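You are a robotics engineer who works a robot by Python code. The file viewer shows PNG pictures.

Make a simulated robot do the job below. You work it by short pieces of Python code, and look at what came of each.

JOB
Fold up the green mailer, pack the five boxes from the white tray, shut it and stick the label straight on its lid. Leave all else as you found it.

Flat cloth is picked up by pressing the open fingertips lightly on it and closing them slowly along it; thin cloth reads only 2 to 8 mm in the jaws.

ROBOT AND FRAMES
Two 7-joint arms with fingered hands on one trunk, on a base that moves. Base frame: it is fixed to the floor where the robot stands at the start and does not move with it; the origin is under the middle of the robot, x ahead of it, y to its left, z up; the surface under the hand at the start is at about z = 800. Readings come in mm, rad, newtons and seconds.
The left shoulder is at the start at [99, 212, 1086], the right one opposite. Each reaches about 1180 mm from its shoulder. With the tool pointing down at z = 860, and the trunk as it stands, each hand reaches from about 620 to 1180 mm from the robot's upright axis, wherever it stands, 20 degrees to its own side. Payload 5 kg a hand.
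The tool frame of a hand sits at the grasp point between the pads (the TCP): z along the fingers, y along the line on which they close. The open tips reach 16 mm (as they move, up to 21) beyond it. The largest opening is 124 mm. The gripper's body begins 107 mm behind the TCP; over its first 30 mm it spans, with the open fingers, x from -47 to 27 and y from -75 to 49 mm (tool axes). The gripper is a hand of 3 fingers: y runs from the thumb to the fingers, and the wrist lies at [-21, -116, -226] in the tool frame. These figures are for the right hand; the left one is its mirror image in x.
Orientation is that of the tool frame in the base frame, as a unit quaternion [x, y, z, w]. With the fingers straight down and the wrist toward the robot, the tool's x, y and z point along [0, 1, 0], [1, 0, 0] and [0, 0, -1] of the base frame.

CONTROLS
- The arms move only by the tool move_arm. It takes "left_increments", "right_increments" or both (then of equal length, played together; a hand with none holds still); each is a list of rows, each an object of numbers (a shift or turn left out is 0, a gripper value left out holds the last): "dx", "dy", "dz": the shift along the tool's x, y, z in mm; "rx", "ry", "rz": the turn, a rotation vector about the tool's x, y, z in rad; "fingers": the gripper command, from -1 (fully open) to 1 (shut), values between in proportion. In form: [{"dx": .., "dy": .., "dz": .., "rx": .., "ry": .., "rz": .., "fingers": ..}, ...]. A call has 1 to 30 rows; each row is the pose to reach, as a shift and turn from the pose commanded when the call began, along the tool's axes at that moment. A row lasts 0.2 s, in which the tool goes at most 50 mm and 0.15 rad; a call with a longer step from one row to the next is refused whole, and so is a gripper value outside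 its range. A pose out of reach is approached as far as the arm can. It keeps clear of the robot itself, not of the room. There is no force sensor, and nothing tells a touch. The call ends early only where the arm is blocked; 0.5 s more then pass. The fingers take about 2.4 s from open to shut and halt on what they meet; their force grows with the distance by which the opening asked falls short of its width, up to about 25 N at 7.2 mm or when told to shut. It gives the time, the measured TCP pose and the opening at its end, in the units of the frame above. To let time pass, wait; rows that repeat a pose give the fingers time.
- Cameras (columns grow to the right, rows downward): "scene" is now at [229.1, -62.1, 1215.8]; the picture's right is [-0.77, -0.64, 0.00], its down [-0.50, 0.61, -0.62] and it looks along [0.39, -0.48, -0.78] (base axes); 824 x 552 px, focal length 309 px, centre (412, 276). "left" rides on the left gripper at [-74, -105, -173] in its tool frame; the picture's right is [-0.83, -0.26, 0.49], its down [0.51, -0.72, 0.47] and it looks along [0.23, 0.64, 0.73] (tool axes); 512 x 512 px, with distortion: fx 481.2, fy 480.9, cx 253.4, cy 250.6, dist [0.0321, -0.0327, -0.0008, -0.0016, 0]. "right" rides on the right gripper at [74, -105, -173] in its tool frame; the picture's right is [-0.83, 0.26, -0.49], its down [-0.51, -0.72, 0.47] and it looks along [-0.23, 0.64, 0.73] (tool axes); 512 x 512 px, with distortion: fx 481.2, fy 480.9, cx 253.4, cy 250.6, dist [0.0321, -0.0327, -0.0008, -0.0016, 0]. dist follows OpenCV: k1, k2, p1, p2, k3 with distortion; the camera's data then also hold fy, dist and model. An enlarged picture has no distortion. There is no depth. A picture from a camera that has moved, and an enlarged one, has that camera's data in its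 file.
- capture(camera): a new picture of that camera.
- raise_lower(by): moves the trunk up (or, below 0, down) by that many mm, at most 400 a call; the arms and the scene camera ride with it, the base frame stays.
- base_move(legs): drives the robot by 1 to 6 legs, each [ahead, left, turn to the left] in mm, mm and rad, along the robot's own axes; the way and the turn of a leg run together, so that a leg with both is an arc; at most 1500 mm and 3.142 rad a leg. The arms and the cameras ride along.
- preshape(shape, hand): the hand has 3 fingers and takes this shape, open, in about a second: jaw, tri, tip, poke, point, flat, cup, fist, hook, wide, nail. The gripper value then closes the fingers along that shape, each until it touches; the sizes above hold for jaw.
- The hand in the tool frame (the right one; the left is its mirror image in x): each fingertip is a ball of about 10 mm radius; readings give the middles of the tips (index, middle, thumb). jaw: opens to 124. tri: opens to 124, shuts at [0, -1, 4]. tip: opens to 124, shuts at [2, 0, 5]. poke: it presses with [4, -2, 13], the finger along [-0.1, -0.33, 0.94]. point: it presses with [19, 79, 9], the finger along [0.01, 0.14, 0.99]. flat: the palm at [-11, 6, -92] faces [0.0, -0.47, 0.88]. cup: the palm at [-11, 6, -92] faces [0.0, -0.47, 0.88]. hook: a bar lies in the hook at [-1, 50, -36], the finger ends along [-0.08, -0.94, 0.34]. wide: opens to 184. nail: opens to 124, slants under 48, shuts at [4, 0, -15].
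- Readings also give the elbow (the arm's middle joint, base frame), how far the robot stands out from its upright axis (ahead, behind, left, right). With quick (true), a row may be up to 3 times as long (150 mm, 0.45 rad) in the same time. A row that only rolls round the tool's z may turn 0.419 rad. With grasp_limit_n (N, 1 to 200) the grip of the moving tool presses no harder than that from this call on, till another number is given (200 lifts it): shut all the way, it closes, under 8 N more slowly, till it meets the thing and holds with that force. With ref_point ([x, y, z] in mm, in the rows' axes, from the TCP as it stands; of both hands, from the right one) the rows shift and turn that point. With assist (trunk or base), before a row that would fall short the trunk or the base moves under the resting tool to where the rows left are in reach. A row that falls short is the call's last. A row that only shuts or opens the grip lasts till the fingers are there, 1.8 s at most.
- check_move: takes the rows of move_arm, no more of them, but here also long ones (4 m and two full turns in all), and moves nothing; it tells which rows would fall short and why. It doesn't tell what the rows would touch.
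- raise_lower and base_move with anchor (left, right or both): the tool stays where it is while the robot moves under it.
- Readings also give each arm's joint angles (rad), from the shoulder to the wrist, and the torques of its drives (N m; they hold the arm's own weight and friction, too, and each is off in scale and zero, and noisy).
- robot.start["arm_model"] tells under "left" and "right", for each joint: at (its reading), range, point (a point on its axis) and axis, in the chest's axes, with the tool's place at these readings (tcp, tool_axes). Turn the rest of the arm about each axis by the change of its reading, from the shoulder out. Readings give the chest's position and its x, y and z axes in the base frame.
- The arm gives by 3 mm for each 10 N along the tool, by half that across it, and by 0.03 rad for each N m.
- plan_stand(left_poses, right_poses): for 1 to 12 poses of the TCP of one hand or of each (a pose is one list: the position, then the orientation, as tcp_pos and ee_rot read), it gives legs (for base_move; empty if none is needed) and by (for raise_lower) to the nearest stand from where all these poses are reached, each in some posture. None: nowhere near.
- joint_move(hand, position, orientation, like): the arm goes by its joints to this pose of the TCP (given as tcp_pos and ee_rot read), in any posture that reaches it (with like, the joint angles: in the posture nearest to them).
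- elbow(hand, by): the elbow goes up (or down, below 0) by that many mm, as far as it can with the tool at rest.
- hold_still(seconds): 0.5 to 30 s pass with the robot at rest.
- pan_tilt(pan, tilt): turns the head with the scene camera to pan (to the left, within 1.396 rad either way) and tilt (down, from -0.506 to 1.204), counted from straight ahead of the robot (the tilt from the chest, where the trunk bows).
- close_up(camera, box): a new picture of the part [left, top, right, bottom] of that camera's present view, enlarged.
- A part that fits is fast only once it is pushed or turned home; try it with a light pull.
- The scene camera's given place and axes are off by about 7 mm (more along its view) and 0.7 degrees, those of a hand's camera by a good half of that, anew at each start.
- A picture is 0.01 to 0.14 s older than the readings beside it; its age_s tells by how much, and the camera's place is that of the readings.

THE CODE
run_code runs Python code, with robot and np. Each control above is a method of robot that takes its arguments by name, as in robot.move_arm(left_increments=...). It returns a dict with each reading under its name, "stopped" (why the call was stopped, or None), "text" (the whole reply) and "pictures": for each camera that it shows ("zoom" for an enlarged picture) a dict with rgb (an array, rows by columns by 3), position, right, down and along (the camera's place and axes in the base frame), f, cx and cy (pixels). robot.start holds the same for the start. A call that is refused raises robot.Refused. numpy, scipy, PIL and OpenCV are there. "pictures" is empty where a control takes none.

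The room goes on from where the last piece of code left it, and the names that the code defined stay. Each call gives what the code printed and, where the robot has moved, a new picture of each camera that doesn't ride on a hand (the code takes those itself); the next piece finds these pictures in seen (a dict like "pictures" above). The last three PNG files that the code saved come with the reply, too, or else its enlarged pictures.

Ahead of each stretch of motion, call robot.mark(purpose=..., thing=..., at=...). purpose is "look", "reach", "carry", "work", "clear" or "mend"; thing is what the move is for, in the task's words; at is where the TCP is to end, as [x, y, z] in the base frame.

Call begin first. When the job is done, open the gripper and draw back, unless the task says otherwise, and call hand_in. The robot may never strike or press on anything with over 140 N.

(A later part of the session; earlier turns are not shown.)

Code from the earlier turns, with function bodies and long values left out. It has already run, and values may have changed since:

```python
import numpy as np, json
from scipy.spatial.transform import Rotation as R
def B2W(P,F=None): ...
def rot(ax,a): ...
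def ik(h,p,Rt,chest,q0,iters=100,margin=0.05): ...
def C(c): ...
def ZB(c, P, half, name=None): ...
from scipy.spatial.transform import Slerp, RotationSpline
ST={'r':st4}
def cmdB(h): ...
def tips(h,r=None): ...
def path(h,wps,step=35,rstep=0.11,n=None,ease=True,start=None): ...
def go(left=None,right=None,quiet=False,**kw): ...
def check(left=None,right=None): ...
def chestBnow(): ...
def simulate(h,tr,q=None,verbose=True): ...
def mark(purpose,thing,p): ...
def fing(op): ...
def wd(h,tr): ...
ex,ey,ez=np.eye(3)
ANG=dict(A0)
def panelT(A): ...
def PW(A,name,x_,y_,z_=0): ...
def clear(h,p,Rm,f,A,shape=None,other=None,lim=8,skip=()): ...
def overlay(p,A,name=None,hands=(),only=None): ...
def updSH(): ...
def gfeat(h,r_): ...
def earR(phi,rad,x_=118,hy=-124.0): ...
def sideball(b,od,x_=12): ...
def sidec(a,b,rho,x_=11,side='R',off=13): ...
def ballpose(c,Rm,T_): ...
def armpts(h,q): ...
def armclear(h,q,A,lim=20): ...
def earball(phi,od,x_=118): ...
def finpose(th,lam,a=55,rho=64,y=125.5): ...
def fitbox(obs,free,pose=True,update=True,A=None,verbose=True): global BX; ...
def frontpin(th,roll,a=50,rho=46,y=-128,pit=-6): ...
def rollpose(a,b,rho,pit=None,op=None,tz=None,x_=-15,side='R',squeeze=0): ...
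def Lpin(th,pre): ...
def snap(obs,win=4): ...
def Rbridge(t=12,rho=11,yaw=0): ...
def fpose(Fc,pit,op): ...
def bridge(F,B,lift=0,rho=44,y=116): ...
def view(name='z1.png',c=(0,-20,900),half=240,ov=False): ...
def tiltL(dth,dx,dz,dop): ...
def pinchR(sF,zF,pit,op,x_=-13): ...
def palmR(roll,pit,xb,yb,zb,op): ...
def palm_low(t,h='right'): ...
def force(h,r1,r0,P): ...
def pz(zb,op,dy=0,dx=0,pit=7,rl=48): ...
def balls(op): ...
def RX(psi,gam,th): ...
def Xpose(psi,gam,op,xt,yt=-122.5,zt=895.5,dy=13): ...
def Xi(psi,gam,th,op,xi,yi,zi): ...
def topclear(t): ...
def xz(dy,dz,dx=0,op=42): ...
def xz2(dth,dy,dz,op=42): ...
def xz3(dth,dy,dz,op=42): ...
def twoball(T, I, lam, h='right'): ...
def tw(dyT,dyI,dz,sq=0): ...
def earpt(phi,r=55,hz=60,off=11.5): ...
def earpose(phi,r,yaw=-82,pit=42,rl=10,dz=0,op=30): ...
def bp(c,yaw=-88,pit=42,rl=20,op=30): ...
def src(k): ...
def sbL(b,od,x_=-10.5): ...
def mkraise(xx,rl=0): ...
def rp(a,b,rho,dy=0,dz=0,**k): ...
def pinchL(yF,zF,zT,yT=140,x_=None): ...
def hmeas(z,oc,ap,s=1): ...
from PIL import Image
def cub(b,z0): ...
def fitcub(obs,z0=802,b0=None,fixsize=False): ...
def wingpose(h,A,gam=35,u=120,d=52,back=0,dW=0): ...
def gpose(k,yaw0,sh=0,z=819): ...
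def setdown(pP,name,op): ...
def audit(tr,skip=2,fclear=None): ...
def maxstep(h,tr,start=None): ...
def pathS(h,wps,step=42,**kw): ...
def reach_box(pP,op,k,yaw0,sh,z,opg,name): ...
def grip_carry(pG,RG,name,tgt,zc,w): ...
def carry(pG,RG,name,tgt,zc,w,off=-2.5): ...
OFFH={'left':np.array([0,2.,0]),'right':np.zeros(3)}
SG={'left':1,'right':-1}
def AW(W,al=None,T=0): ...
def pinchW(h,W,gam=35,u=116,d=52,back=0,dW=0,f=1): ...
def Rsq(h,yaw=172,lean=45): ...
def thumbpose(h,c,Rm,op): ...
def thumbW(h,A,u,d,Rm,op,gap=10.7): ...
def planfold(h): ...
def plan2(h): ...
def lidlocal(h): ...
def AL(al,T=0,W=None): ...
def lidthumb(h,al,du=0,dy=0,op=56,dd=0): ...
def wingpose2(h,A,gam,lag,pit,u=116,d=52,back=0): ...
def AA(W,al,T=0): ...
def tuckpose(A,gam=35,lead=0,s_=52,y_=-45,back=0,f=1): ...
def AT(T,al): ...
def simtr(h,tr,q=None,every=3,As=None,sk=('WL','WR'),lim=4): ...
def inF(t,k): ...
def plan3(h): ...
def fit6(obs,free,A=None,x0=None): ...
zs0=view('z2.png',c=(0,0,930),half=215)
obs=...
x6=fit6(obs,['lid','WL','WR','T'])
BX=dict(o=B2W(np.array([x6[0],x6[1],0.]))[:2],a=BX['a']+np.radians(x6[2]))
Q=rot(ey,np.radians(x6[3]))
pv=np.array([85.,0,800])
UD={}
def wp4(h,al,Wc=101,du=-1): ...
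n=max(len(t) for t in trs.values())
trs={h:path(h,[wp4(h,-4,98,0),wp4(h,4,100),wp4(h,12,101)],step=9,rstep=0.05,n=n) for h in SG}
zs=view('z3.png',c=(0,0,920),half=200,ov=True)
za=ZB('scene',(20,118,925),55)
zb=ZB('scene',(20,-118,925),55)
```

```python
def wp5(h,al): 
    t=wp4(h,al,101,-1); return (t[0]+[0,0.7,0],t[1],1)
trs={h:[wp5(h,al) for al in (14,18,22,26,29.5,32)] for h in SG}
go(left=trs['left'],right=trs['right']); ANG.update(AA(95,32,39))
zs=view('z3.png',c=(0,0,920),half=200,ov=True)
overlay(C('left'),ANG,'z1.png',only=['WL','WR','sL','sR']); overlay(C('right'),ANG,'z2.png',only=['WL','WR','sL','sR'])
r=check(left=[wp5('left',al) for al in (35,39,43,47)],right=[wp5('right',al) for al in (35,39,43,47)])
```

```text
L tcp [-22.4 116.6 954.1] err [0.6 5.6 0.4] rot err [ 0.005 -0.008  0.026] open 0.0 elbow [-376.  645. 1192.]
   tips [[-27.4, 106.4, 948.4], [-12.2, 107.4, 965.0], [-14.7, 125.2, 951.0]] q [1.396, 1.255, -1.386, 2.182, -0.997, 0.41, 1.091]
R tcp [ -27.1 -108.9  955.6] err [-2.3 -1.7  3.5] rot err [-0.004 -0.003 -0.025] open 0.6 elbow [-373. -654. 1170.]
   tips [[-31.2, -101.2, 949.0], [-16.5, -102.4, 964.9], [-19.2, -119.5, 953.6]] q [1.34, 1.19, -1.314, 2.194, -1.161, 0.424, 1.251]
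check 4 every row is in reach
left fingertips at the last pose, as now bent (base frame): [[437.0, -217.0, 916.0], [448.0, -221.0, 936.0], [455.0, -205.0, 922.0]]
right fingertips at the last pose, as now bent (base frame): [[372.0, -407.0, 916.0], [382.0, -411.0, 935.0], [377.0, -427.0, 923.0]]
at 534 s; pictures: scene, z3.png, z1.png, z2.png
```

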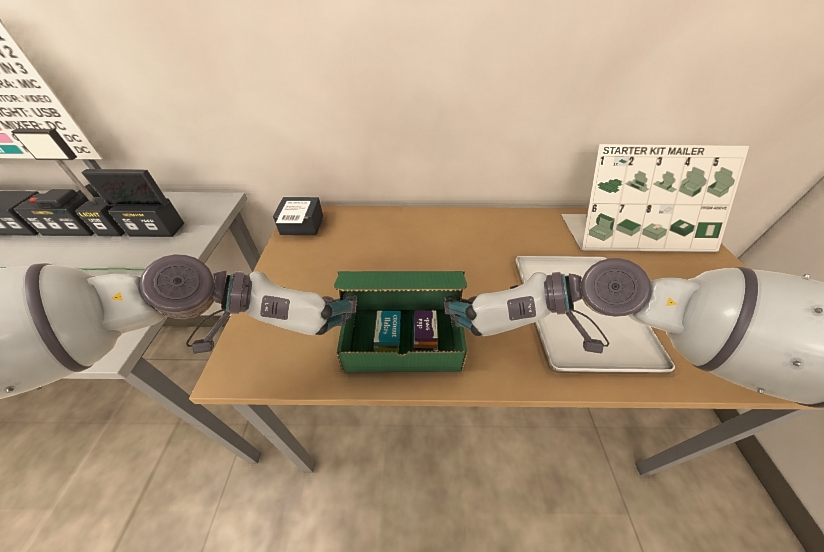

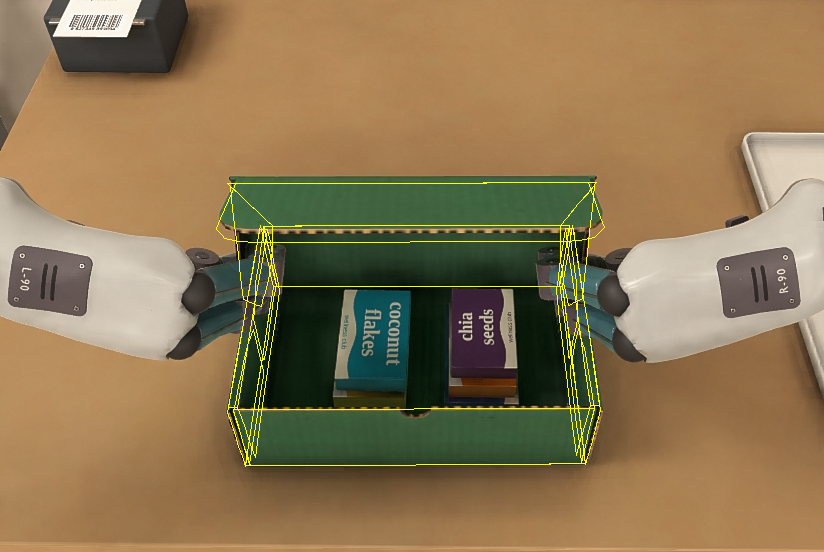

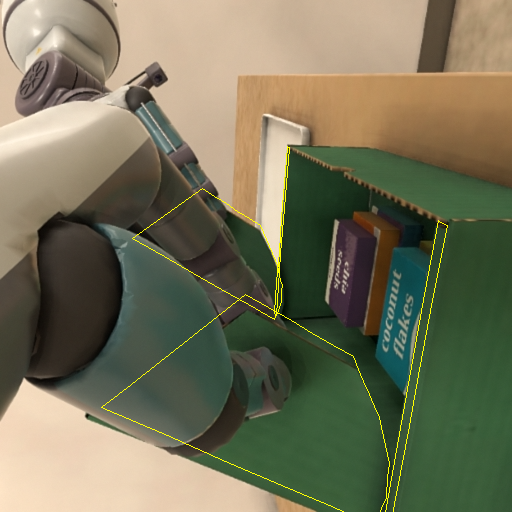

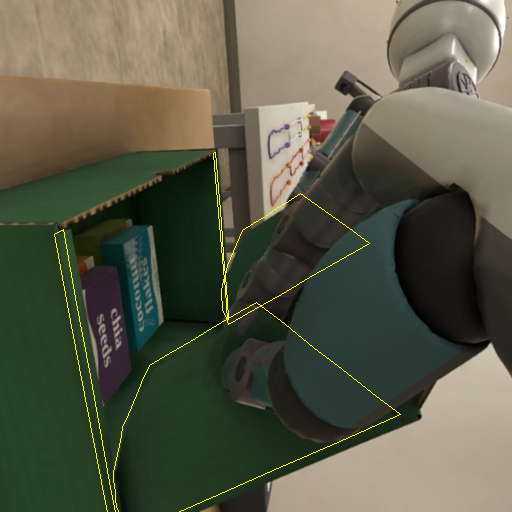

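```python
za=ZB('left',(45,120,890),45); zb=ZB('right',(45,-120,890),45)
Image.fromarray(np.clip(np.hstack([za['rgb'],zb['rgb']])*2.0,0,255).astype(np.uint8)).save('z1.png')
za=ZB('left',(45,-120,890),45); zb=ZB('right',(45,120,890),45)
Image.fromarray(np.clip(np.hstack([za['rgb'],zb['rgb']])*2.5,0,255).astype(np.uint8)).save('z2.png')
```

```text
at 534 s; pictures: z1.png, z2.png
```

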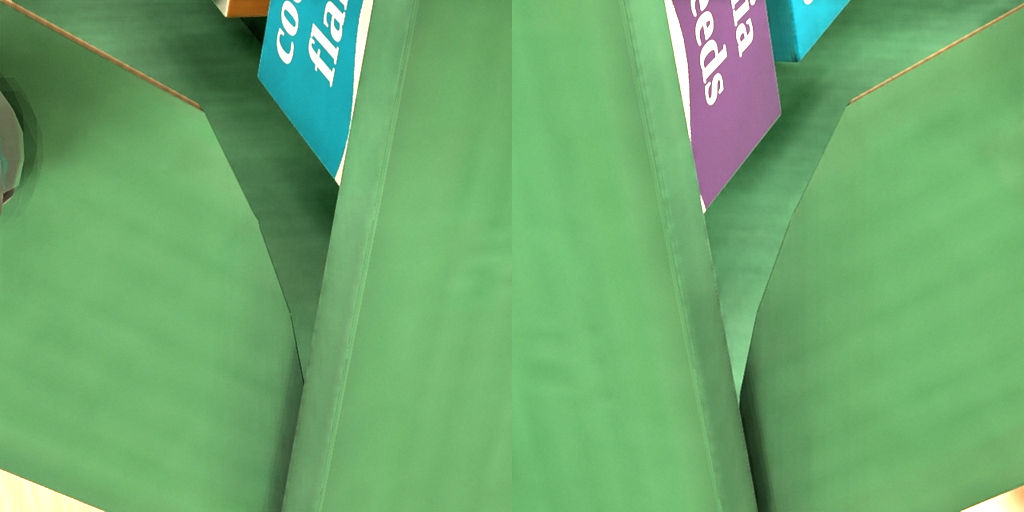

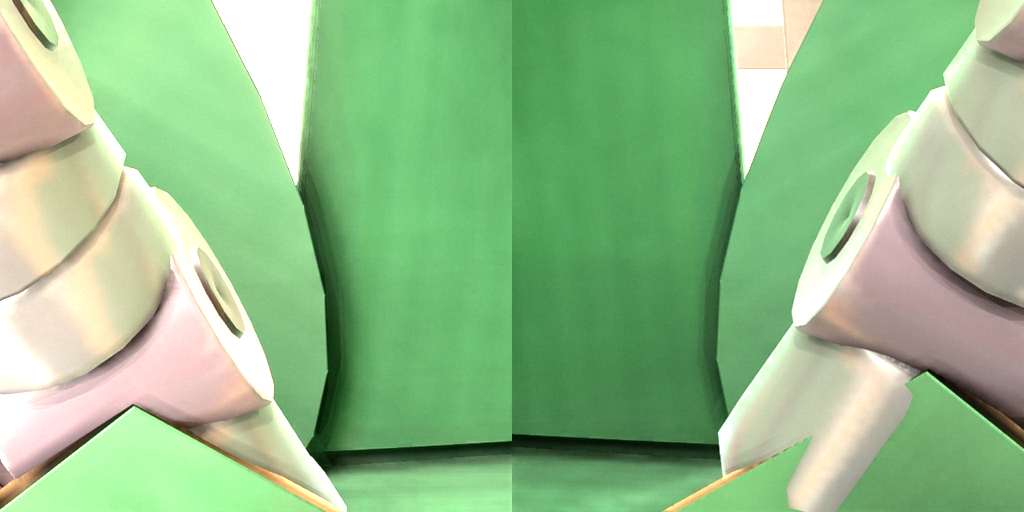

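```python
als=(34,38,42,46,49,51)
trs={h:[wp5(h,al) for al in als] for h in SG}
for h in SG: simtr(h,trs[h],None,5,[AA(95,al-1.5,39) for al in als],lim=6)
go(left=trs['left'],right=trs['right']); ANG.update(AA(95,49.5,39))
zs=view('z3.png',c=(0,0,900),half=170,ov=True)
overlay(C('left'),ANG,'z1.png',only=['WL','WR','sL','sR','T']); overlay(C('right'),ANG,'z2.png',only=['WL','WR','sL','sR','T'])
```

```text
l 0 [ 1.36  1.25 -1.36  2.18 -0.96  0.42  1.01] 0.0 {'i1-WL': 4}
l 1 [ 1.31  1.26 -1.34  2.19 -0.94  0.38  0.9 ] 0.0 {'i1-WL': 4}
l 2 [ 1.25  1.26 -1.32  2.2  -0.91  0.35  0.78] 0.0 {'i1-WL': 4}
l 3 [ 1.17  1.26 -1.28  2.2  -0.87  0.32  0.65] 0.0 {'i1-WL': 4}
l 4 [ 1.11  1.26 -1.24  2.2  -0.83  0.31  0.54] 0.0 {'i1-WL': 3}
l 5 [ 1.07  1.26 -1.21  2.19 -0.81  0.3   0.47] 0.0 {'i1-WL': 3}
r 0 [ 1.3   1.18 -1.3   2.18 -1.12  0.43  1.16] 0.0 {}
r 5 [ 1.05  1.19 -1.18  2.19 -1.03  0.3   0.68] 0.0 {'i1-WR': 6}
L tcp [-38.6 116.1 915.4] err [1.5 4.9 0.4] rot err [ 0.005 -0.     0.027] open 0.0 elbow [-414.  648. 1154.]
   tips [[-41.6, 107.4, 908.2], [-32.9, 106.4, 927.9], [-30.2, 124.4, 914.6]] q [1.068, 1.265, -1.215, 2.201, -0.822, 0.271, 0.494]
R tcp [ -41.4 -111.2  914.5] err [ 0.  -3.8  1.7] rot err [ 0.    -0.004 -0.023] open 0.0 elbow [-409. -653. 1130.]
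   tips [[-44.7, -103.7, 904.3], [-33.4, -104.2, 928.1], [-32.8, -121.4, 914.8]] q [1.056, 1.197, -1.189, 2.206, -1.049, 0.272, 0.707]
at 535 s; pictures: scene, z3.png, z1.png, z2.png
```

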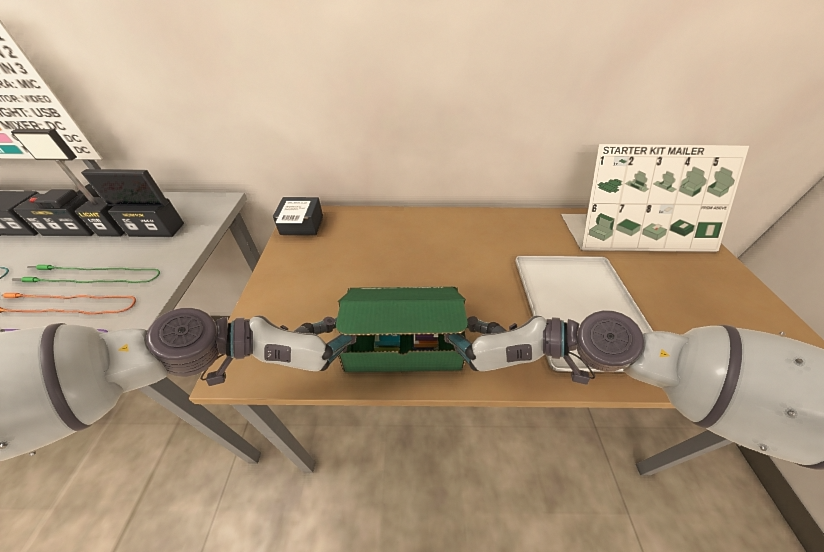

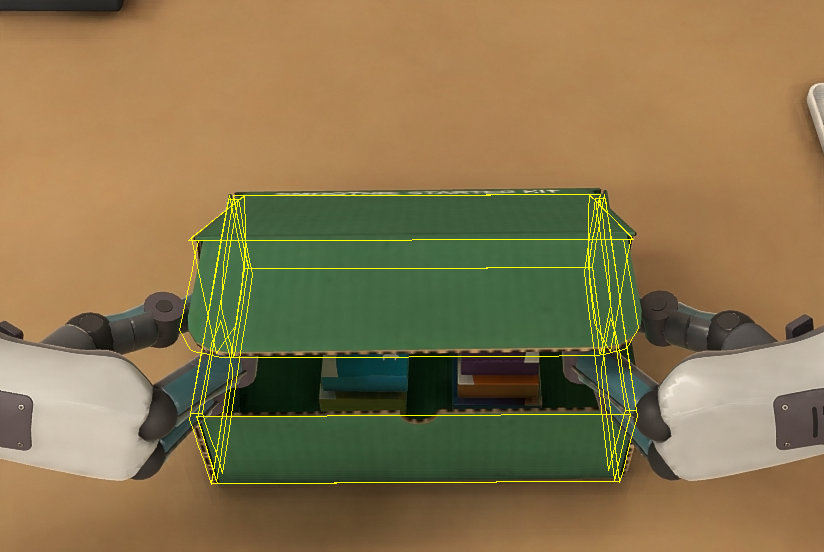

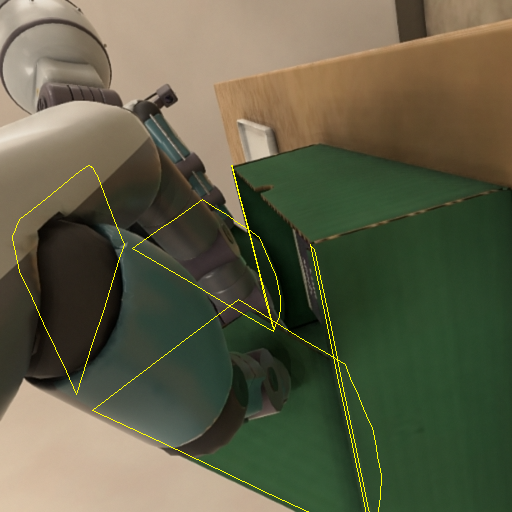

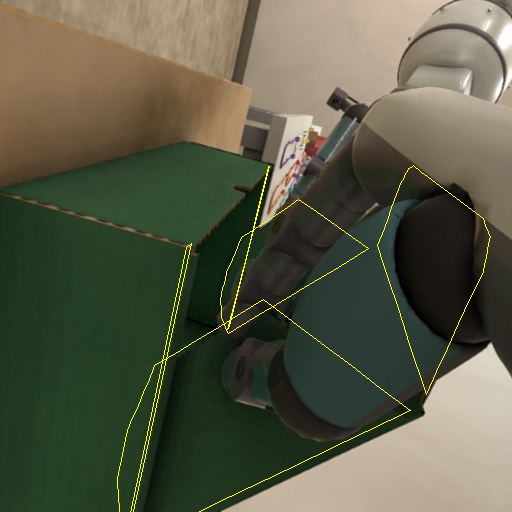

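```python
mark('clear','wings of the mailer lid',cmdB('right')[0]+[-55,-4,10])
go(left=[(*cmdB('left'),fing(34))],right=[(*cmdB('right'),fing(34))])
zs=view('z3.png',c=(0,0,900),half=170,ov=True)
overlay(C('left'),ANG,'z1.png',only=['WL','WR','sL','sR','T']); overlay(C('right'),ANG,'z2.png',only=['WL','WR','sL','sR','T'])
```

```text
L tcp [-39.2 112.  913.1] err [ 1.   0.8 -1.9] rot err [-0.001  0.006 -0.004] open 34.0 elbow [-408.  647. 1150.]
   tips [[-52.8, 88.9, 902.4], [-44.4, 84.4, 924.6], [-20.3, 134.2, 911.1]] q [1.066, 1.257, -1.206, 2.19, -0.81, 0.305, 0.482]
R tcp [ -41.9 -106.7  914.7] err [-0.5  0.7  1.9] rot err [-0.004  0.    -0.005] open 36.7 elbow [-406. -653. 1128.]
   tips [[-55.7, -84.0, 904.5], [-47.4, -78.7, 928.0], [-24.2, -129.4, 913.6]] q [1.061, 1.189, -1.19, 2.201, -1.051, 0.293, 0.705]
at 537 s; pictures: scene, z3.png, z1.png, z2.png
```

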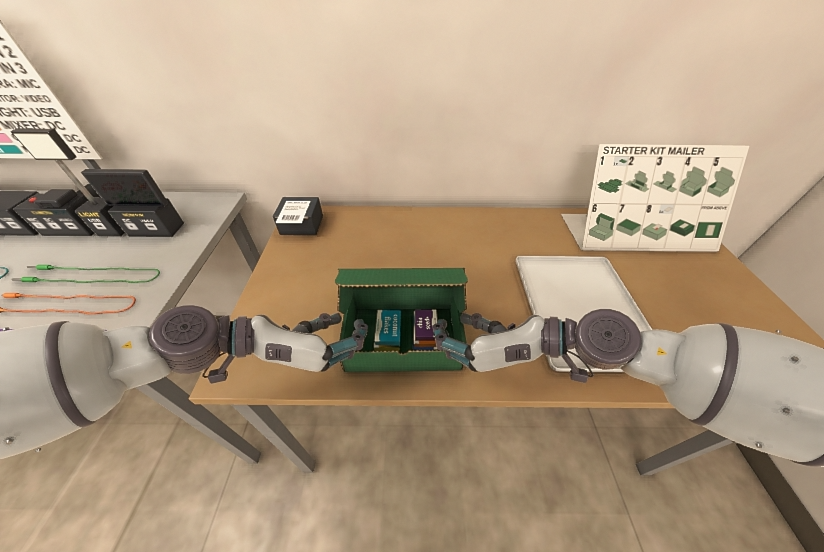

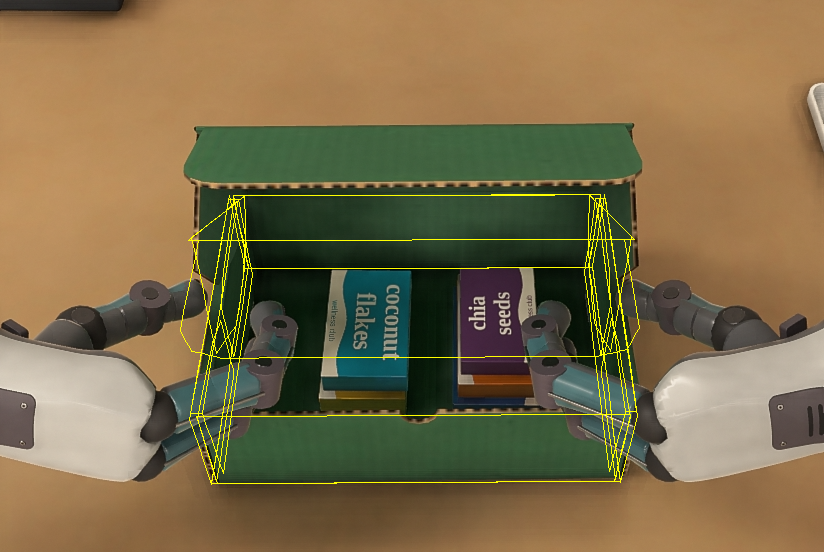

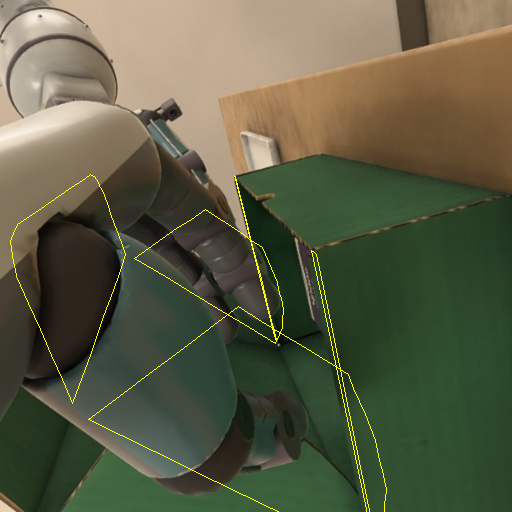

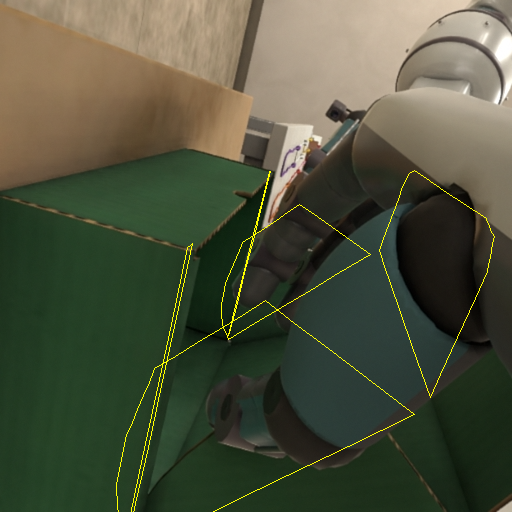

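```python
za=ZB('left',(45,120,890),45); zb=ZB('right',(45,-120,890),45)
Image.fromarray(np.clip(np.hstack([za['rgb'],zb['rgb']])*2.0,0,255).astype(np.uint8)).save('z1.png')
zs=view('z3.png',c=(0,0,900),half=170)
F_,A_=fitbox([(zs,'SL',(-85.3,209.5),(191,415)),(zs,'SL',(-85.3,128.5),(213,483)),(zs,'lid',(332.5,117.8),(194,127)),(zs,'lid',(332.5,-117.8),(634,124)),(zs,'T',(406,90),(234,184)),(zs,'T',(406,-90),(596,181)),(zs,'F',(-164.5,-12),(438,412)),(zs,'base',(-84.5,-100),(578,481))],['lid','T'],update=False,A=dict(AA(88,28,39),B=88))
zc=ZB('scene',(20,122,905),45); zd=ZB('scene',(20,-122,905),45)
Image.fromarray(np.clip(np.hstack([zc['rgb'][:,150:680],zd['rgb'][:,150:680]])*1.6,0,255).astype(np.uint8)).save('z2.png')
```

```text
pose [ 1.7 -1.2] 0.01 from start [-1.6  8. ] 0.8 {'lid': 31.5, 'T': 37.3} res [1.3 0.7 0.8 0.4 6.4 2.9 0.6 1.4]
at 537 s; pictures: z1.png, z3.png, z2.png
```

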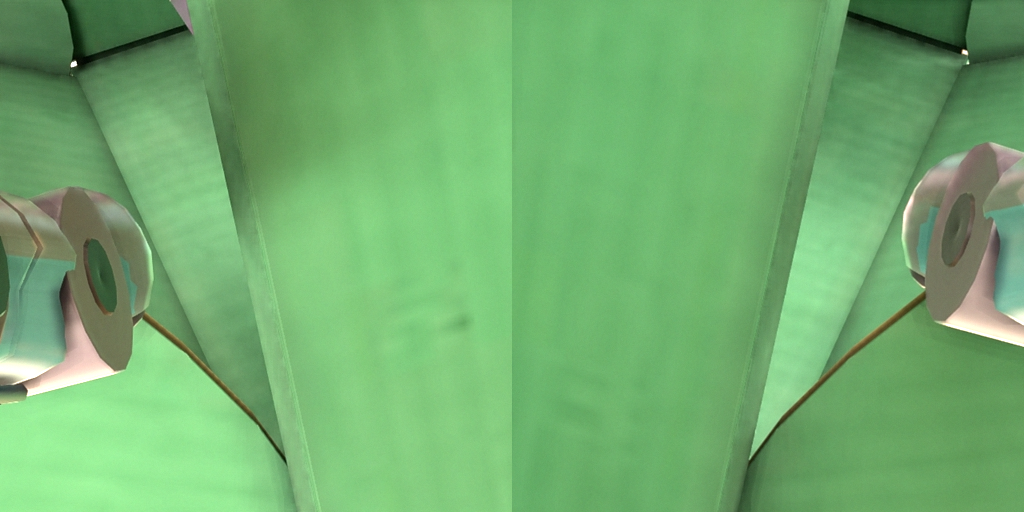

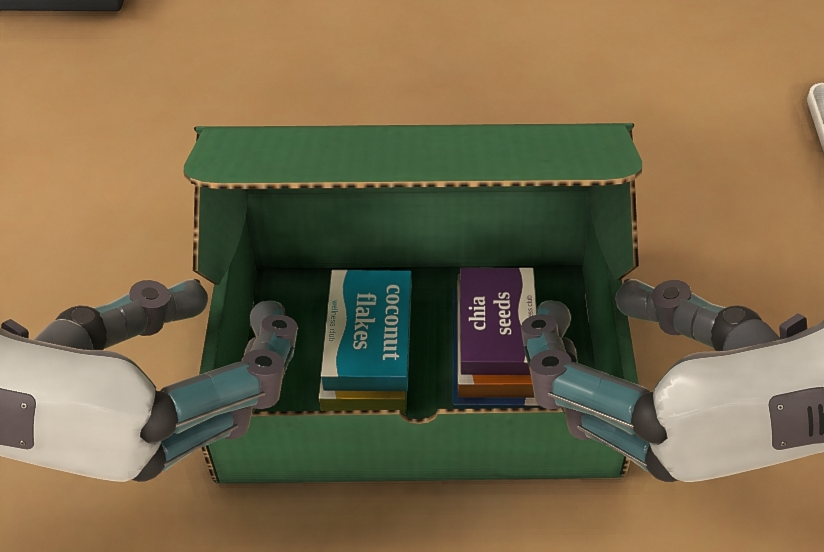

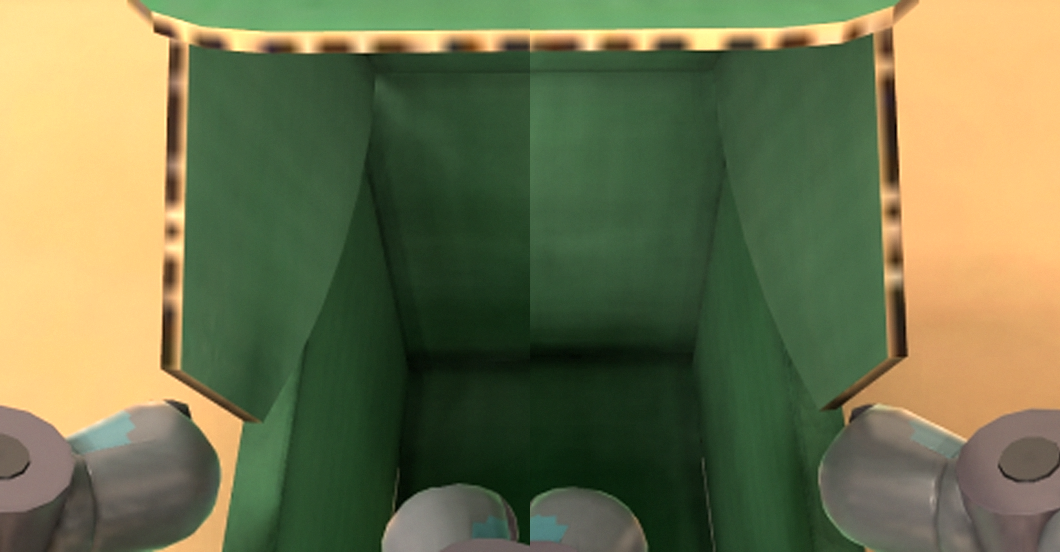

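```python
BX=F_; ANG.update(A_); ANG.update(WL=88,WR=88); updSH(); print(ANG)
def AC(al,T,B_=87): return dict(ANG,B=B_,lid=al+90-B_,T=T)
def onpanel(A,k,X,y_,gap=11.7): return (panelT(A)[k]@np.array([X,y_,-gap,1]))[:3]
LEAN=12; YR=-15
def corner(al,T,s_=55,a_=75,lift=0,B_=87,gf=11.7):
    A=AC(al,T,B_); Fp=onpanel(A,'T',332.5+s_,YR,gf); Tp=onpanel(A,'lid',332.5-a_,YR,11.7+lift)
    d=Fp-Tp; D=np.linalg.norm(d); op=D-20.9; y_=d/D; z0=np.cross(y_,ey); z0*=-np.sign(z0[2]); 
    z_=np.cos(np.radians(LEAN))*z0+np.sin(np.radians(LEAN))*ey; Rm=np.c_[np.cross(y_,z_),y_,z_]
    return (Fp-Rm@np.array([0,op/2+10.2,5.5]),Rm,fing(op)),A
keys=[(29.5,37,55,66,82),(36,41,55,70,66),(44,46,55,72,46),(50,53,55,74,24),(54,62,55,75,8),(56,72,55,75,0),(58,85,55,75,0),(59.5,98,54,75,0),(61,106,52,75,0),(65,107,46,75,0),(70,104,36,75,0)]
q=None
for k in keys:
    t,A=corner(*k); 
    if q is None: q=simulate('right',path('right',[t]),verbose=False)
    q,e=ik('right',t[0],t[1],chestBnow(),q,60,0.02); tip=PW(A,'T',406,0)
    print(k,t[0].round(0),'op',round((1-t[2])*62),'tau',round(np.degrees(np.arctan2(t[1][0,2],-t[1][2,2]))),q[3:].round(2),round(e,3),'tip',tip[[0,2]].round(0),clear('right',*t,A,lim=6,skip=[(n,k_) for n in('i2','m2','t2') for k_ in('T','lid')]))
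```

```text
{'F': 91, 'B': 88, 'FR': 90, 'FL': 90, 'BR': 90, 'BL': 90, 'SR': 90, 'SL': 90, 'IR': 180, 'IL': 180, 'lid': np.float64(31.493849887529073), 'WR': 88, 'WL': 88, 'T': np.float64(37.32285390620041)}
(29.5, 37, 55, 66, 82) [  42.  -16. 1043.] op 145 tau -15 [ 1.29 -0.83  1.96  1.05] 0.001 tip [ -61. 1057.] {}
(36, 41, 55, 70, 66) [  18.  -16. 1029.] op 138 tau -13 [ 1.41 -0.87  1.89  1.08] 0.0 tip [ -81. 1034.] {}
(44, 46, 55, 72, 46) [  -8.  -16. 1008.] op 127 tau -9 [ 1.54 -0.92  1.8   1.1 ] 0.0 tip [-100. 1002.] {}
(50, 53, 55, 74, 24) [-27. -16. 984.] op 116 tau -8 [ 1.61 -0.96  1.75  1.11] 0.0 tip [-110.  973.] {}
(54, 62, 55, 75, 8) [-37. -16. 965.] op 107 tau -7 [ 1.65 -1.    1.71  1.11] 0.0 tip [-112.  948.] {}
(56, 72, 55, 75, 0) [-40. -16. 952.] op 99 tau -4 [ 1.69 -1.05  1.67  1.11] 0.0 tip [-107.  930.] {}
(58, 85, 55, 75, 0) [-39. -16. 943.] op 92 tau 4 [ 1.77 -1.16  1.6   1.13] 0.0 tip [-97. 912.] {}
(59.5, 98, 54, 75, 0) [-36. -16. 935.] op 83 tau 10 [ 1.83 -1.26  1.54  1.15] 0.0 tip [-83. 899.] {}
(61, 106, 52, 75, 0) [-34. -16. 931.] op 76 tau 13 [ 1.87 -1.31  1.51  1.16] 0.0 tip [-73. 891.] {}
(65, 107, 46, 75, 0) [-36. -16. 925.] op 73 tau 14 [ 1.88 -1.34  1.49  1.17] 0.001 tip [-72. 880.] {}
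(70, 104, 36, 75, 0) [-40. -16. 920.] op 71 tau 12 [ 1.87 -1.32  1.5   1.16] 0.0 tip [-75. 866.] {}
at 537 s; pictures: none, as the robot has not moved
```

```python
R54=corner(54,62,55,75,8)[0][1]
def fingerpose(al,T,s_=55,gap=11.7,op=107,B_=87):
    A=AC(al,T,B_); Fp=onpanel(A,'T',332.5+s_,YR,gap); return (Fp-R54@np.array([0,op/2+10.2,5.5]),R54,fing(op)),A
pre,_=fingerpose(29.5,37,55,11.7+14); print(pre[0])
p0,R0=cmdB('right'); sl=Slerp([0,1],R.from_matrix([R0,R54]))
trR=pathS('right',[(p0+[-34,-12,12],R0,fing(38)),(np.array([-105,-165,975.]),sl(0.2).as_matrix(),fing(55)),(np.array([-75,-170,1060.]),sl(0.5).as_matrix(),fing(80)),(np.array([-20,-100,1105.]),sl(0.8).as_matrix(),fing(102)),(pre[0]+[0,-12,22],sl(0.97).as_matrix(),fing(107)),pre],step=36,rstep=0.125)
simtr('right',trR,None,4,None,sk=(),lim=8); print(len(trR),min(wd('right',trR)))
p0,R0=cmdB('left')
trL=pathS('left',[(p0+[-34,14,12],R0,fing(38)),(np.array([-85,185,950.]),R0,fing(42)),(np.array([-55,245,960.]),R0,fing(44))],step=22)
simtr('left',trL,None,4,None,sk=(),lim=8)
r=check(left=trL,right=trR)
```

```text
[  30.48443314  -16.1435143  1070.88531863]
r 0 [ 1.02  1.22 -1.16  2.24 -1.01  0.29  0.66] 0.0 {}
r 4 [ 1.28  1.33 -1.09  2.27 -0.99  0.86  0.91] 0.0 {}
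r 8 [ 1.61  0.98 -1.09  1.99 -0.95  1.52  1.16] 0.0 {}
r 12 [ 1.79  0.49 -1.25  1.52 -0.95  1.9   1.18] 0.0 {}
r 14 [ 1.78  0.42 -1.29  1.46 -0.97  1.94  1.15] 0.001 {}
15 442
l 0 [ 1.05  1.28 -1.2   2.22 -0.81  0.29  0.47] 0.001 {}
l 4 [ 0.85  1.47 -0.99  2.27 -0.46  0.39  0.15] 0.0 {}
l 8 [ 0.84  1.52 -0.94  2.15 -0.32  0.54  0.05] 0.0 {}
check 15 every row is in reach
left fingertips at the last pose, as now bent (base frame): [[451.0, -96.0, 949.0], [458.0, -103.0, 971.0], [496.0, -64.0, 957.0]]
right fingertips at the last pose, as now bent (base frame): [[439.0, -351.0, 1069.0], [449.0, -329.0, 1075.0], [495.0, -361.0, 1066.0]]
at 537 s; pictures: scene
```

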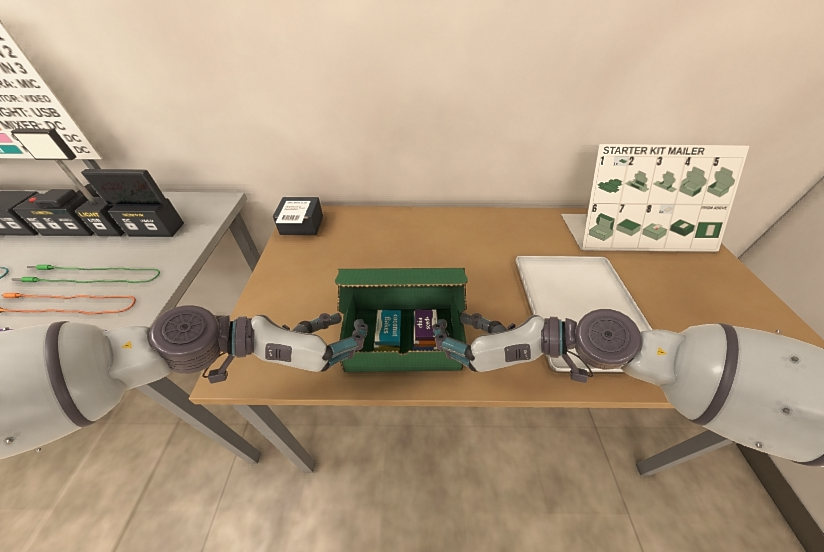

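```python
mark('reach','tuck flap of the mailer lid',pre[0])
go(left=trL,right=trR)
overlay(C('right'),ANG,'z2.png',only=['WL','WR','lid','T']); overlay(C('left'),ANG,'z1.png',only=['WL','WR','lid','T']); zs=view('z3.png',c=(0,0,930),half=190,ov=True)
```

```text
L tcp [-53.7 244.7 958.8] err [ 1.3 -0.3 -1.2] rot err [ 0.001  0.008 -0.003] open 42.6 elbow [-491.  680. 1246.]
   tips [[-69.8, 218.4, 948.8], [-62.1, 212.1, 970.3], [-32.8, 270.8, 956.4]] q [0.843, 1.518, -0.944, 2.145, -0.332, 0.55, 0.068]
R tcp [  30.7  -15.  1072.4] err [0.3 1.1 1.5] rot err [-0.003 -0.002 -0.002] open 107.6 elbow [ -98. -395. 1265.]
   tips [[-32.6, -21.9, 1072.4], [-31.7, 2.0, 1078.3], [95.3, -12.2, 1061.1]] q [1.918, 0.438, -1.503, 1.456, -0.86, 1.833, 1.068]
at 541 s; pictures: scene, z2.png, z1.png, z3.png
```

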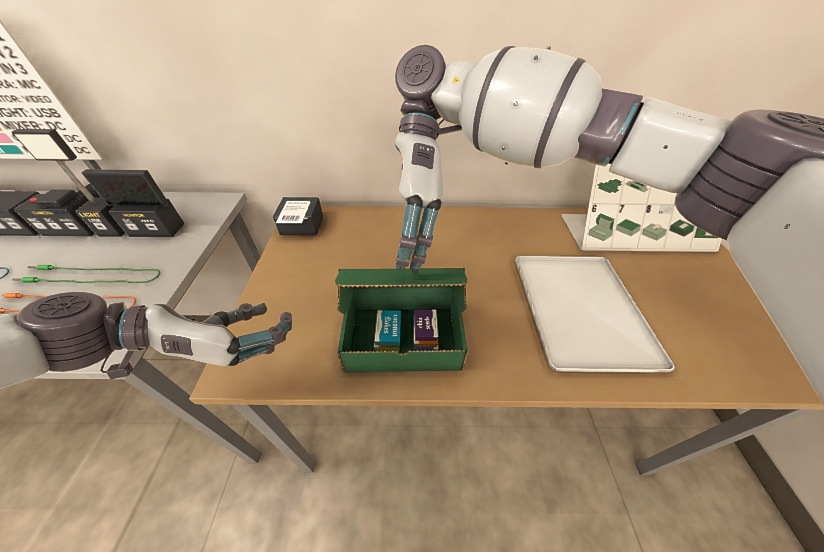

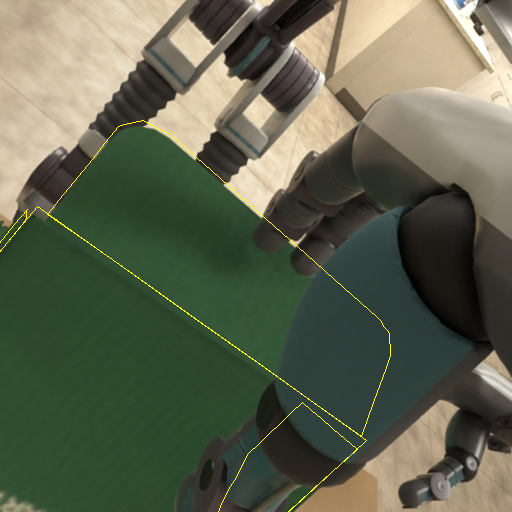

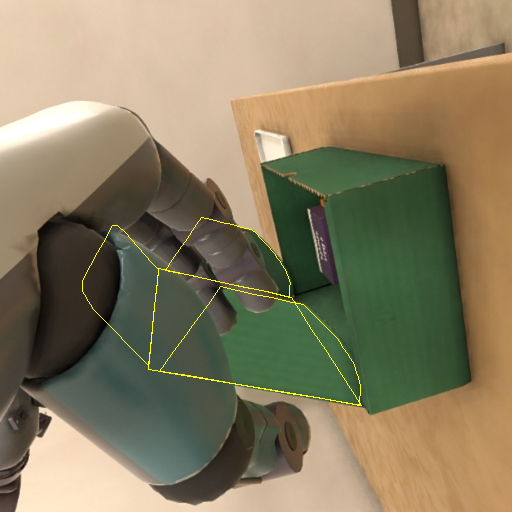

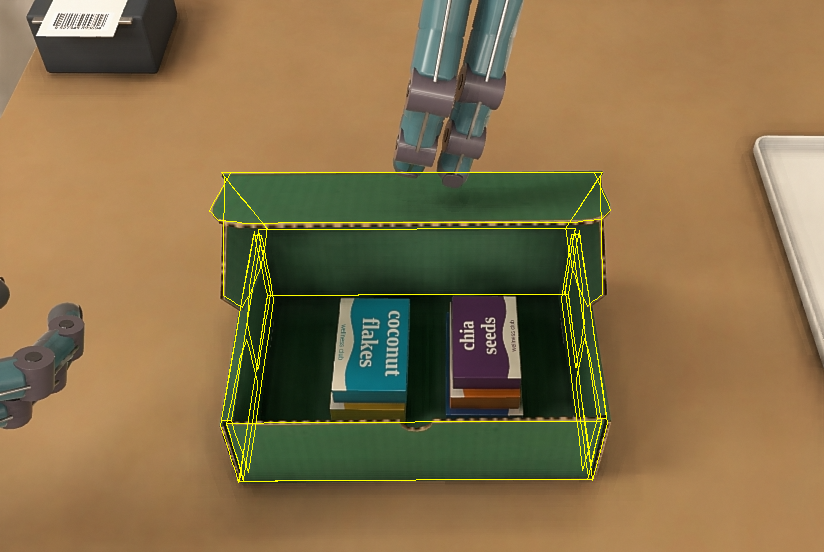

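```python
ks1=[(29.5,37,55,17),(30,38,55,11.7),(33,40,55,11.7),(37,43,55,11.7),(41,46,55,11.7),(45,50,55,11.7),(48,54,55,11.7),(51,58,55,11.7),(53,62,55,11.7)]
tr=[fingerpose(*k)[0] for k in ks1]; print(maxstep('right',tr))
mark('work','fold the tuck flap in and shut the mailer lid',corner(61,106,52)[0][0])
rC0=ST['r']; go(right=tr); ANG.update(AC(53,62))
overlay(C('right'),ANG,'z2.png',only=['WL','WR','lid','T']); overlay(C('left'),ANG,'z1.png',only=['WL','WR','lid','T','F']); zs=view('z3.png',c=(-20,0,900),half=150,ov=True)
```

```text
(np.float64(18.550904111370887), 2.3594790199309573e-16)
R tcp [-34.9 -15.2 970.6] err [0.2 0.9 2.6] rot err [-0.004  0.    -0.001] open 106.9 elbow [-114. -424. 1211.]
   tips [[-98.5, -21.8, 971.2], [-97.3, 1.8, 976.7], [29.6, -12.4, 959.2]] q [1.801, 0.504, -1.564, 1.641, -0.953, 1.672, 1.087]
at 543 s; pictures: scene, z2.png, z1.png, z3.png
```

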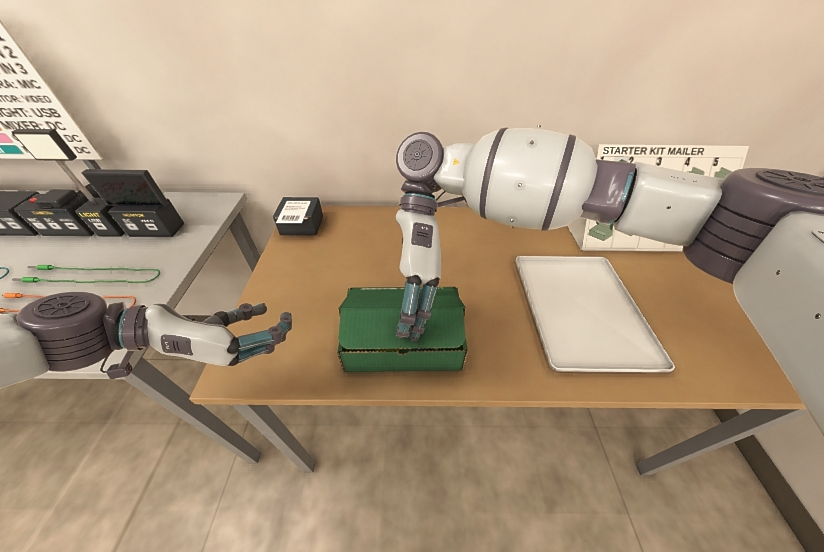

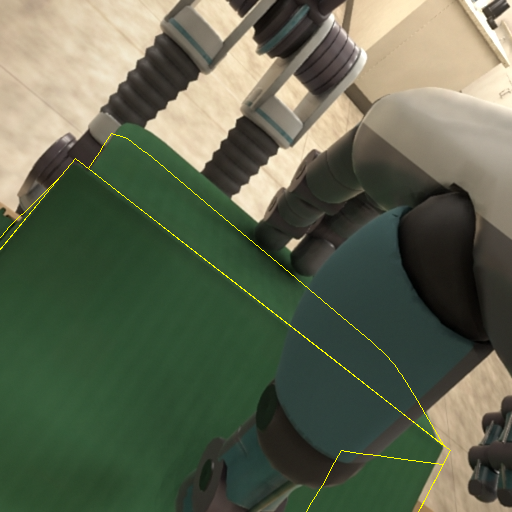

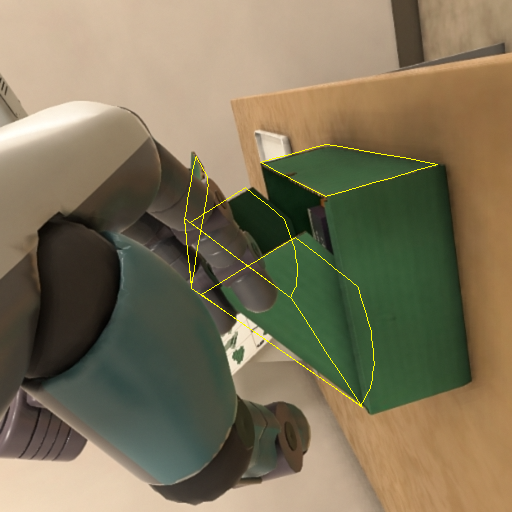

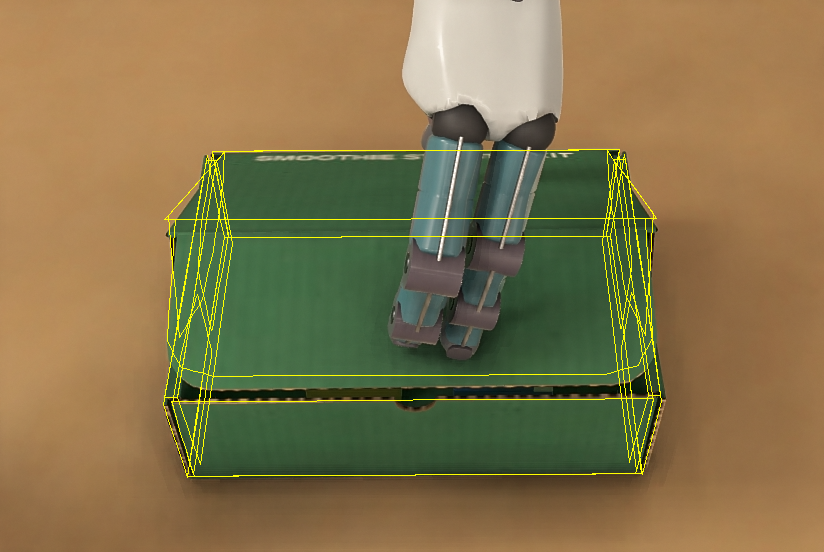

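```python
zs=view('z3.png',c=(-20,0,900),half=150); pr_=C('right'); pl_=C('left')
F_,A_=fitbox([(zs,'SL',(-85.3,209.5),(164,404)),(zs,'SL',(-85.3,128.5),(188,476)),(zs,'SR',(-85.3,-209.5),(664,400)),(zs,'SR',(-85.3,-128.5),(646,473)),(zs,'lid',(332.5,117.8),(166,236)),(zs,'lid',(332.5,-117.8),(658,232)),(zs,'T',(406,90),(220,389)),(zs,'T',(406,-90),(607,385)),(zs,'B',(166,125.5),(208,153)),(pr_,'lid',(332.5,-117.8),(77,160))],['lid','T','B'],update=False)
T_=panelT(A_)['T']; Bs=dict(BX); BX=F_
print([((t-T_[:3,3])@T_[:3,:3]-[332.5,0,0]).round(1) for t in tips('right')[:2]]); T_=panelT(A_)['lid']; print(((tips('right')[2]-T_[:3,3])@T_[:3,:3]-[332.5,0,0]).round(1)); BX=Bs
ZB('left',(-75,60,950),70,'z1.png');
```

```text
pose [ 0.7 -0.2] 0.34 from start [-1.   7.8] 1.14 {'lid': 56.5, 'T': 67.1, 'B': 88.3} res [0.6 1.1 0.9 1.7 1.1 1.2 1.1 1.4 2.3 1.5]
[array([ 46.2, -20.9, -20.4]), array([ 42.2,   2.6, -24.4])]
[-74.9 -12.3 -29.3]
at 543 s; pictures: z3.png, z1.png
```

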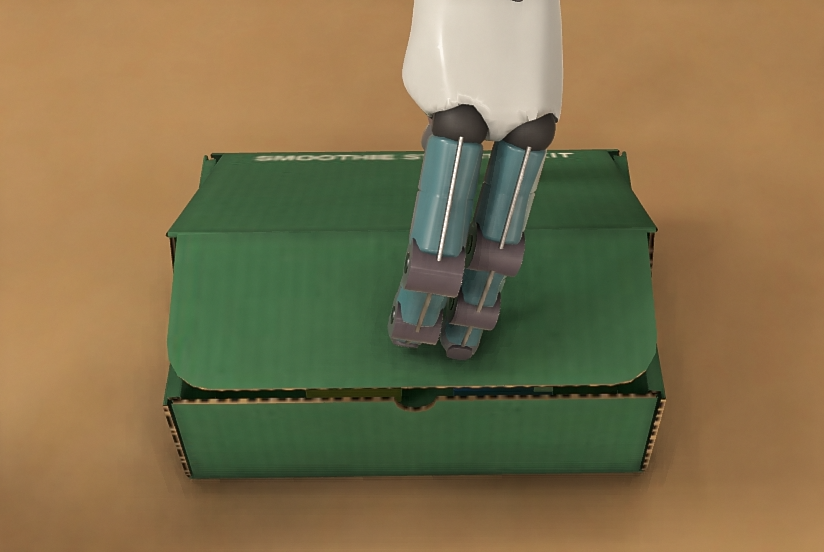

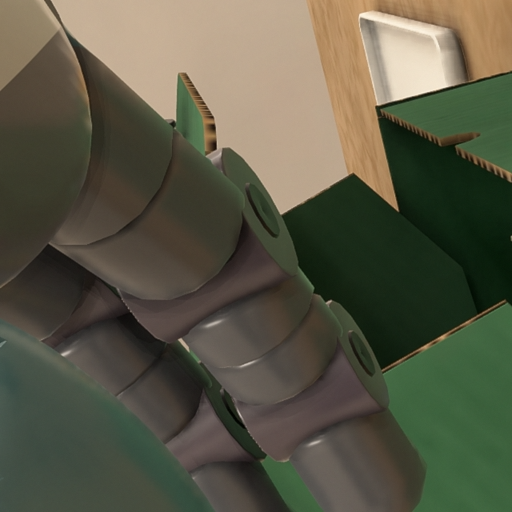

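```python
BX=F_
ks2=[(54.5,62,50,74,13),(54.5,68,50,74,7),(54.8,74,50,74,2),(55.3,80,50,74,0),(56,86,50,74,-0.5),(56.8,92,50,74,-1)]
tr=[corner(*k,B_=87.5)[0] for k in ks2]; print(maxstep('right',tr),[round((1-t[2])*62,1) for t in tr])
go(right=tr); ANG.update(AC(56.8,92,87.5))
overlay(C('right'),ANG,'z2.png',only=['WL','WR','lid','T']); overlay(ZB('left',(-70,40,920),90),ANG,'z1.png',only=['WL','WR','lid','T','F']); zs=view('z3.png',c=(-20,0,900),half=150,ov=True)
```

```text
(np.float64(5.241368195511867), 0.04859045176732599) [np.float64(104.1), np.float64(99.1), np.float64(94.1), np.float64(90.2), np.float64(86.7), np.float64(82.9)]
R tcp [-36.8 -15.8 945.6] err [-1.   0.4  0.8] rot err [ 0.002  0.    -0.001] open 84.1 elbow [-124. -440. 1213.]
   tips [[-90.1, -24.0, 935.8], [-87.6, 1.2, 942.2], [15.8, -15.4, 944.9]] q [1.798, 0.543, -1.581, 1.751, -1.108, 1.562, 1.1]
at 546 s; pictures: scene, z2.png, z1.png, z3.png
```

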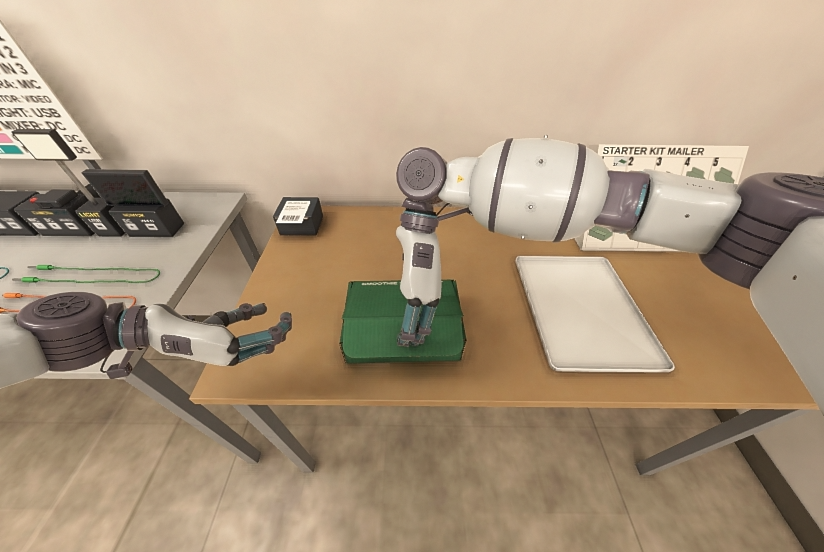

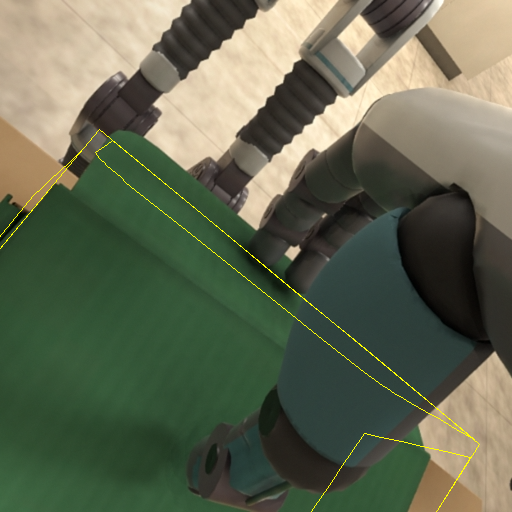

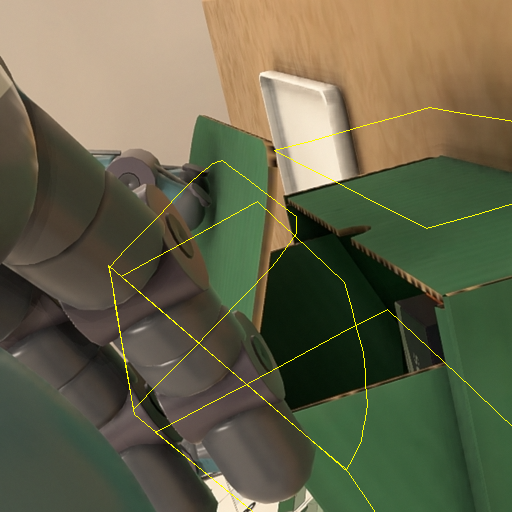

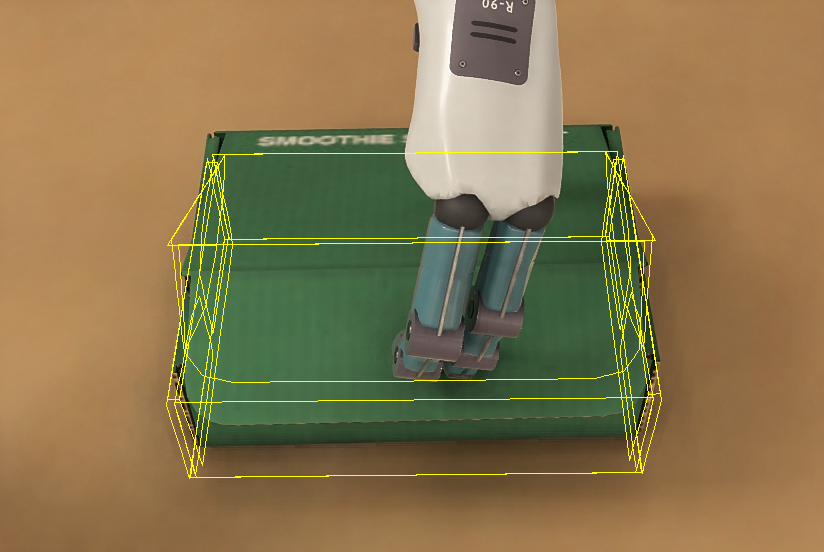

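```python
zs=view('z3.png',c=(0,0,880),half=130); zl=ZB('left',(-10,60,880),130,'z1.png'); pr_=C('right')
```

```text
at 546 s; pictures: z3.png, z1.png
```

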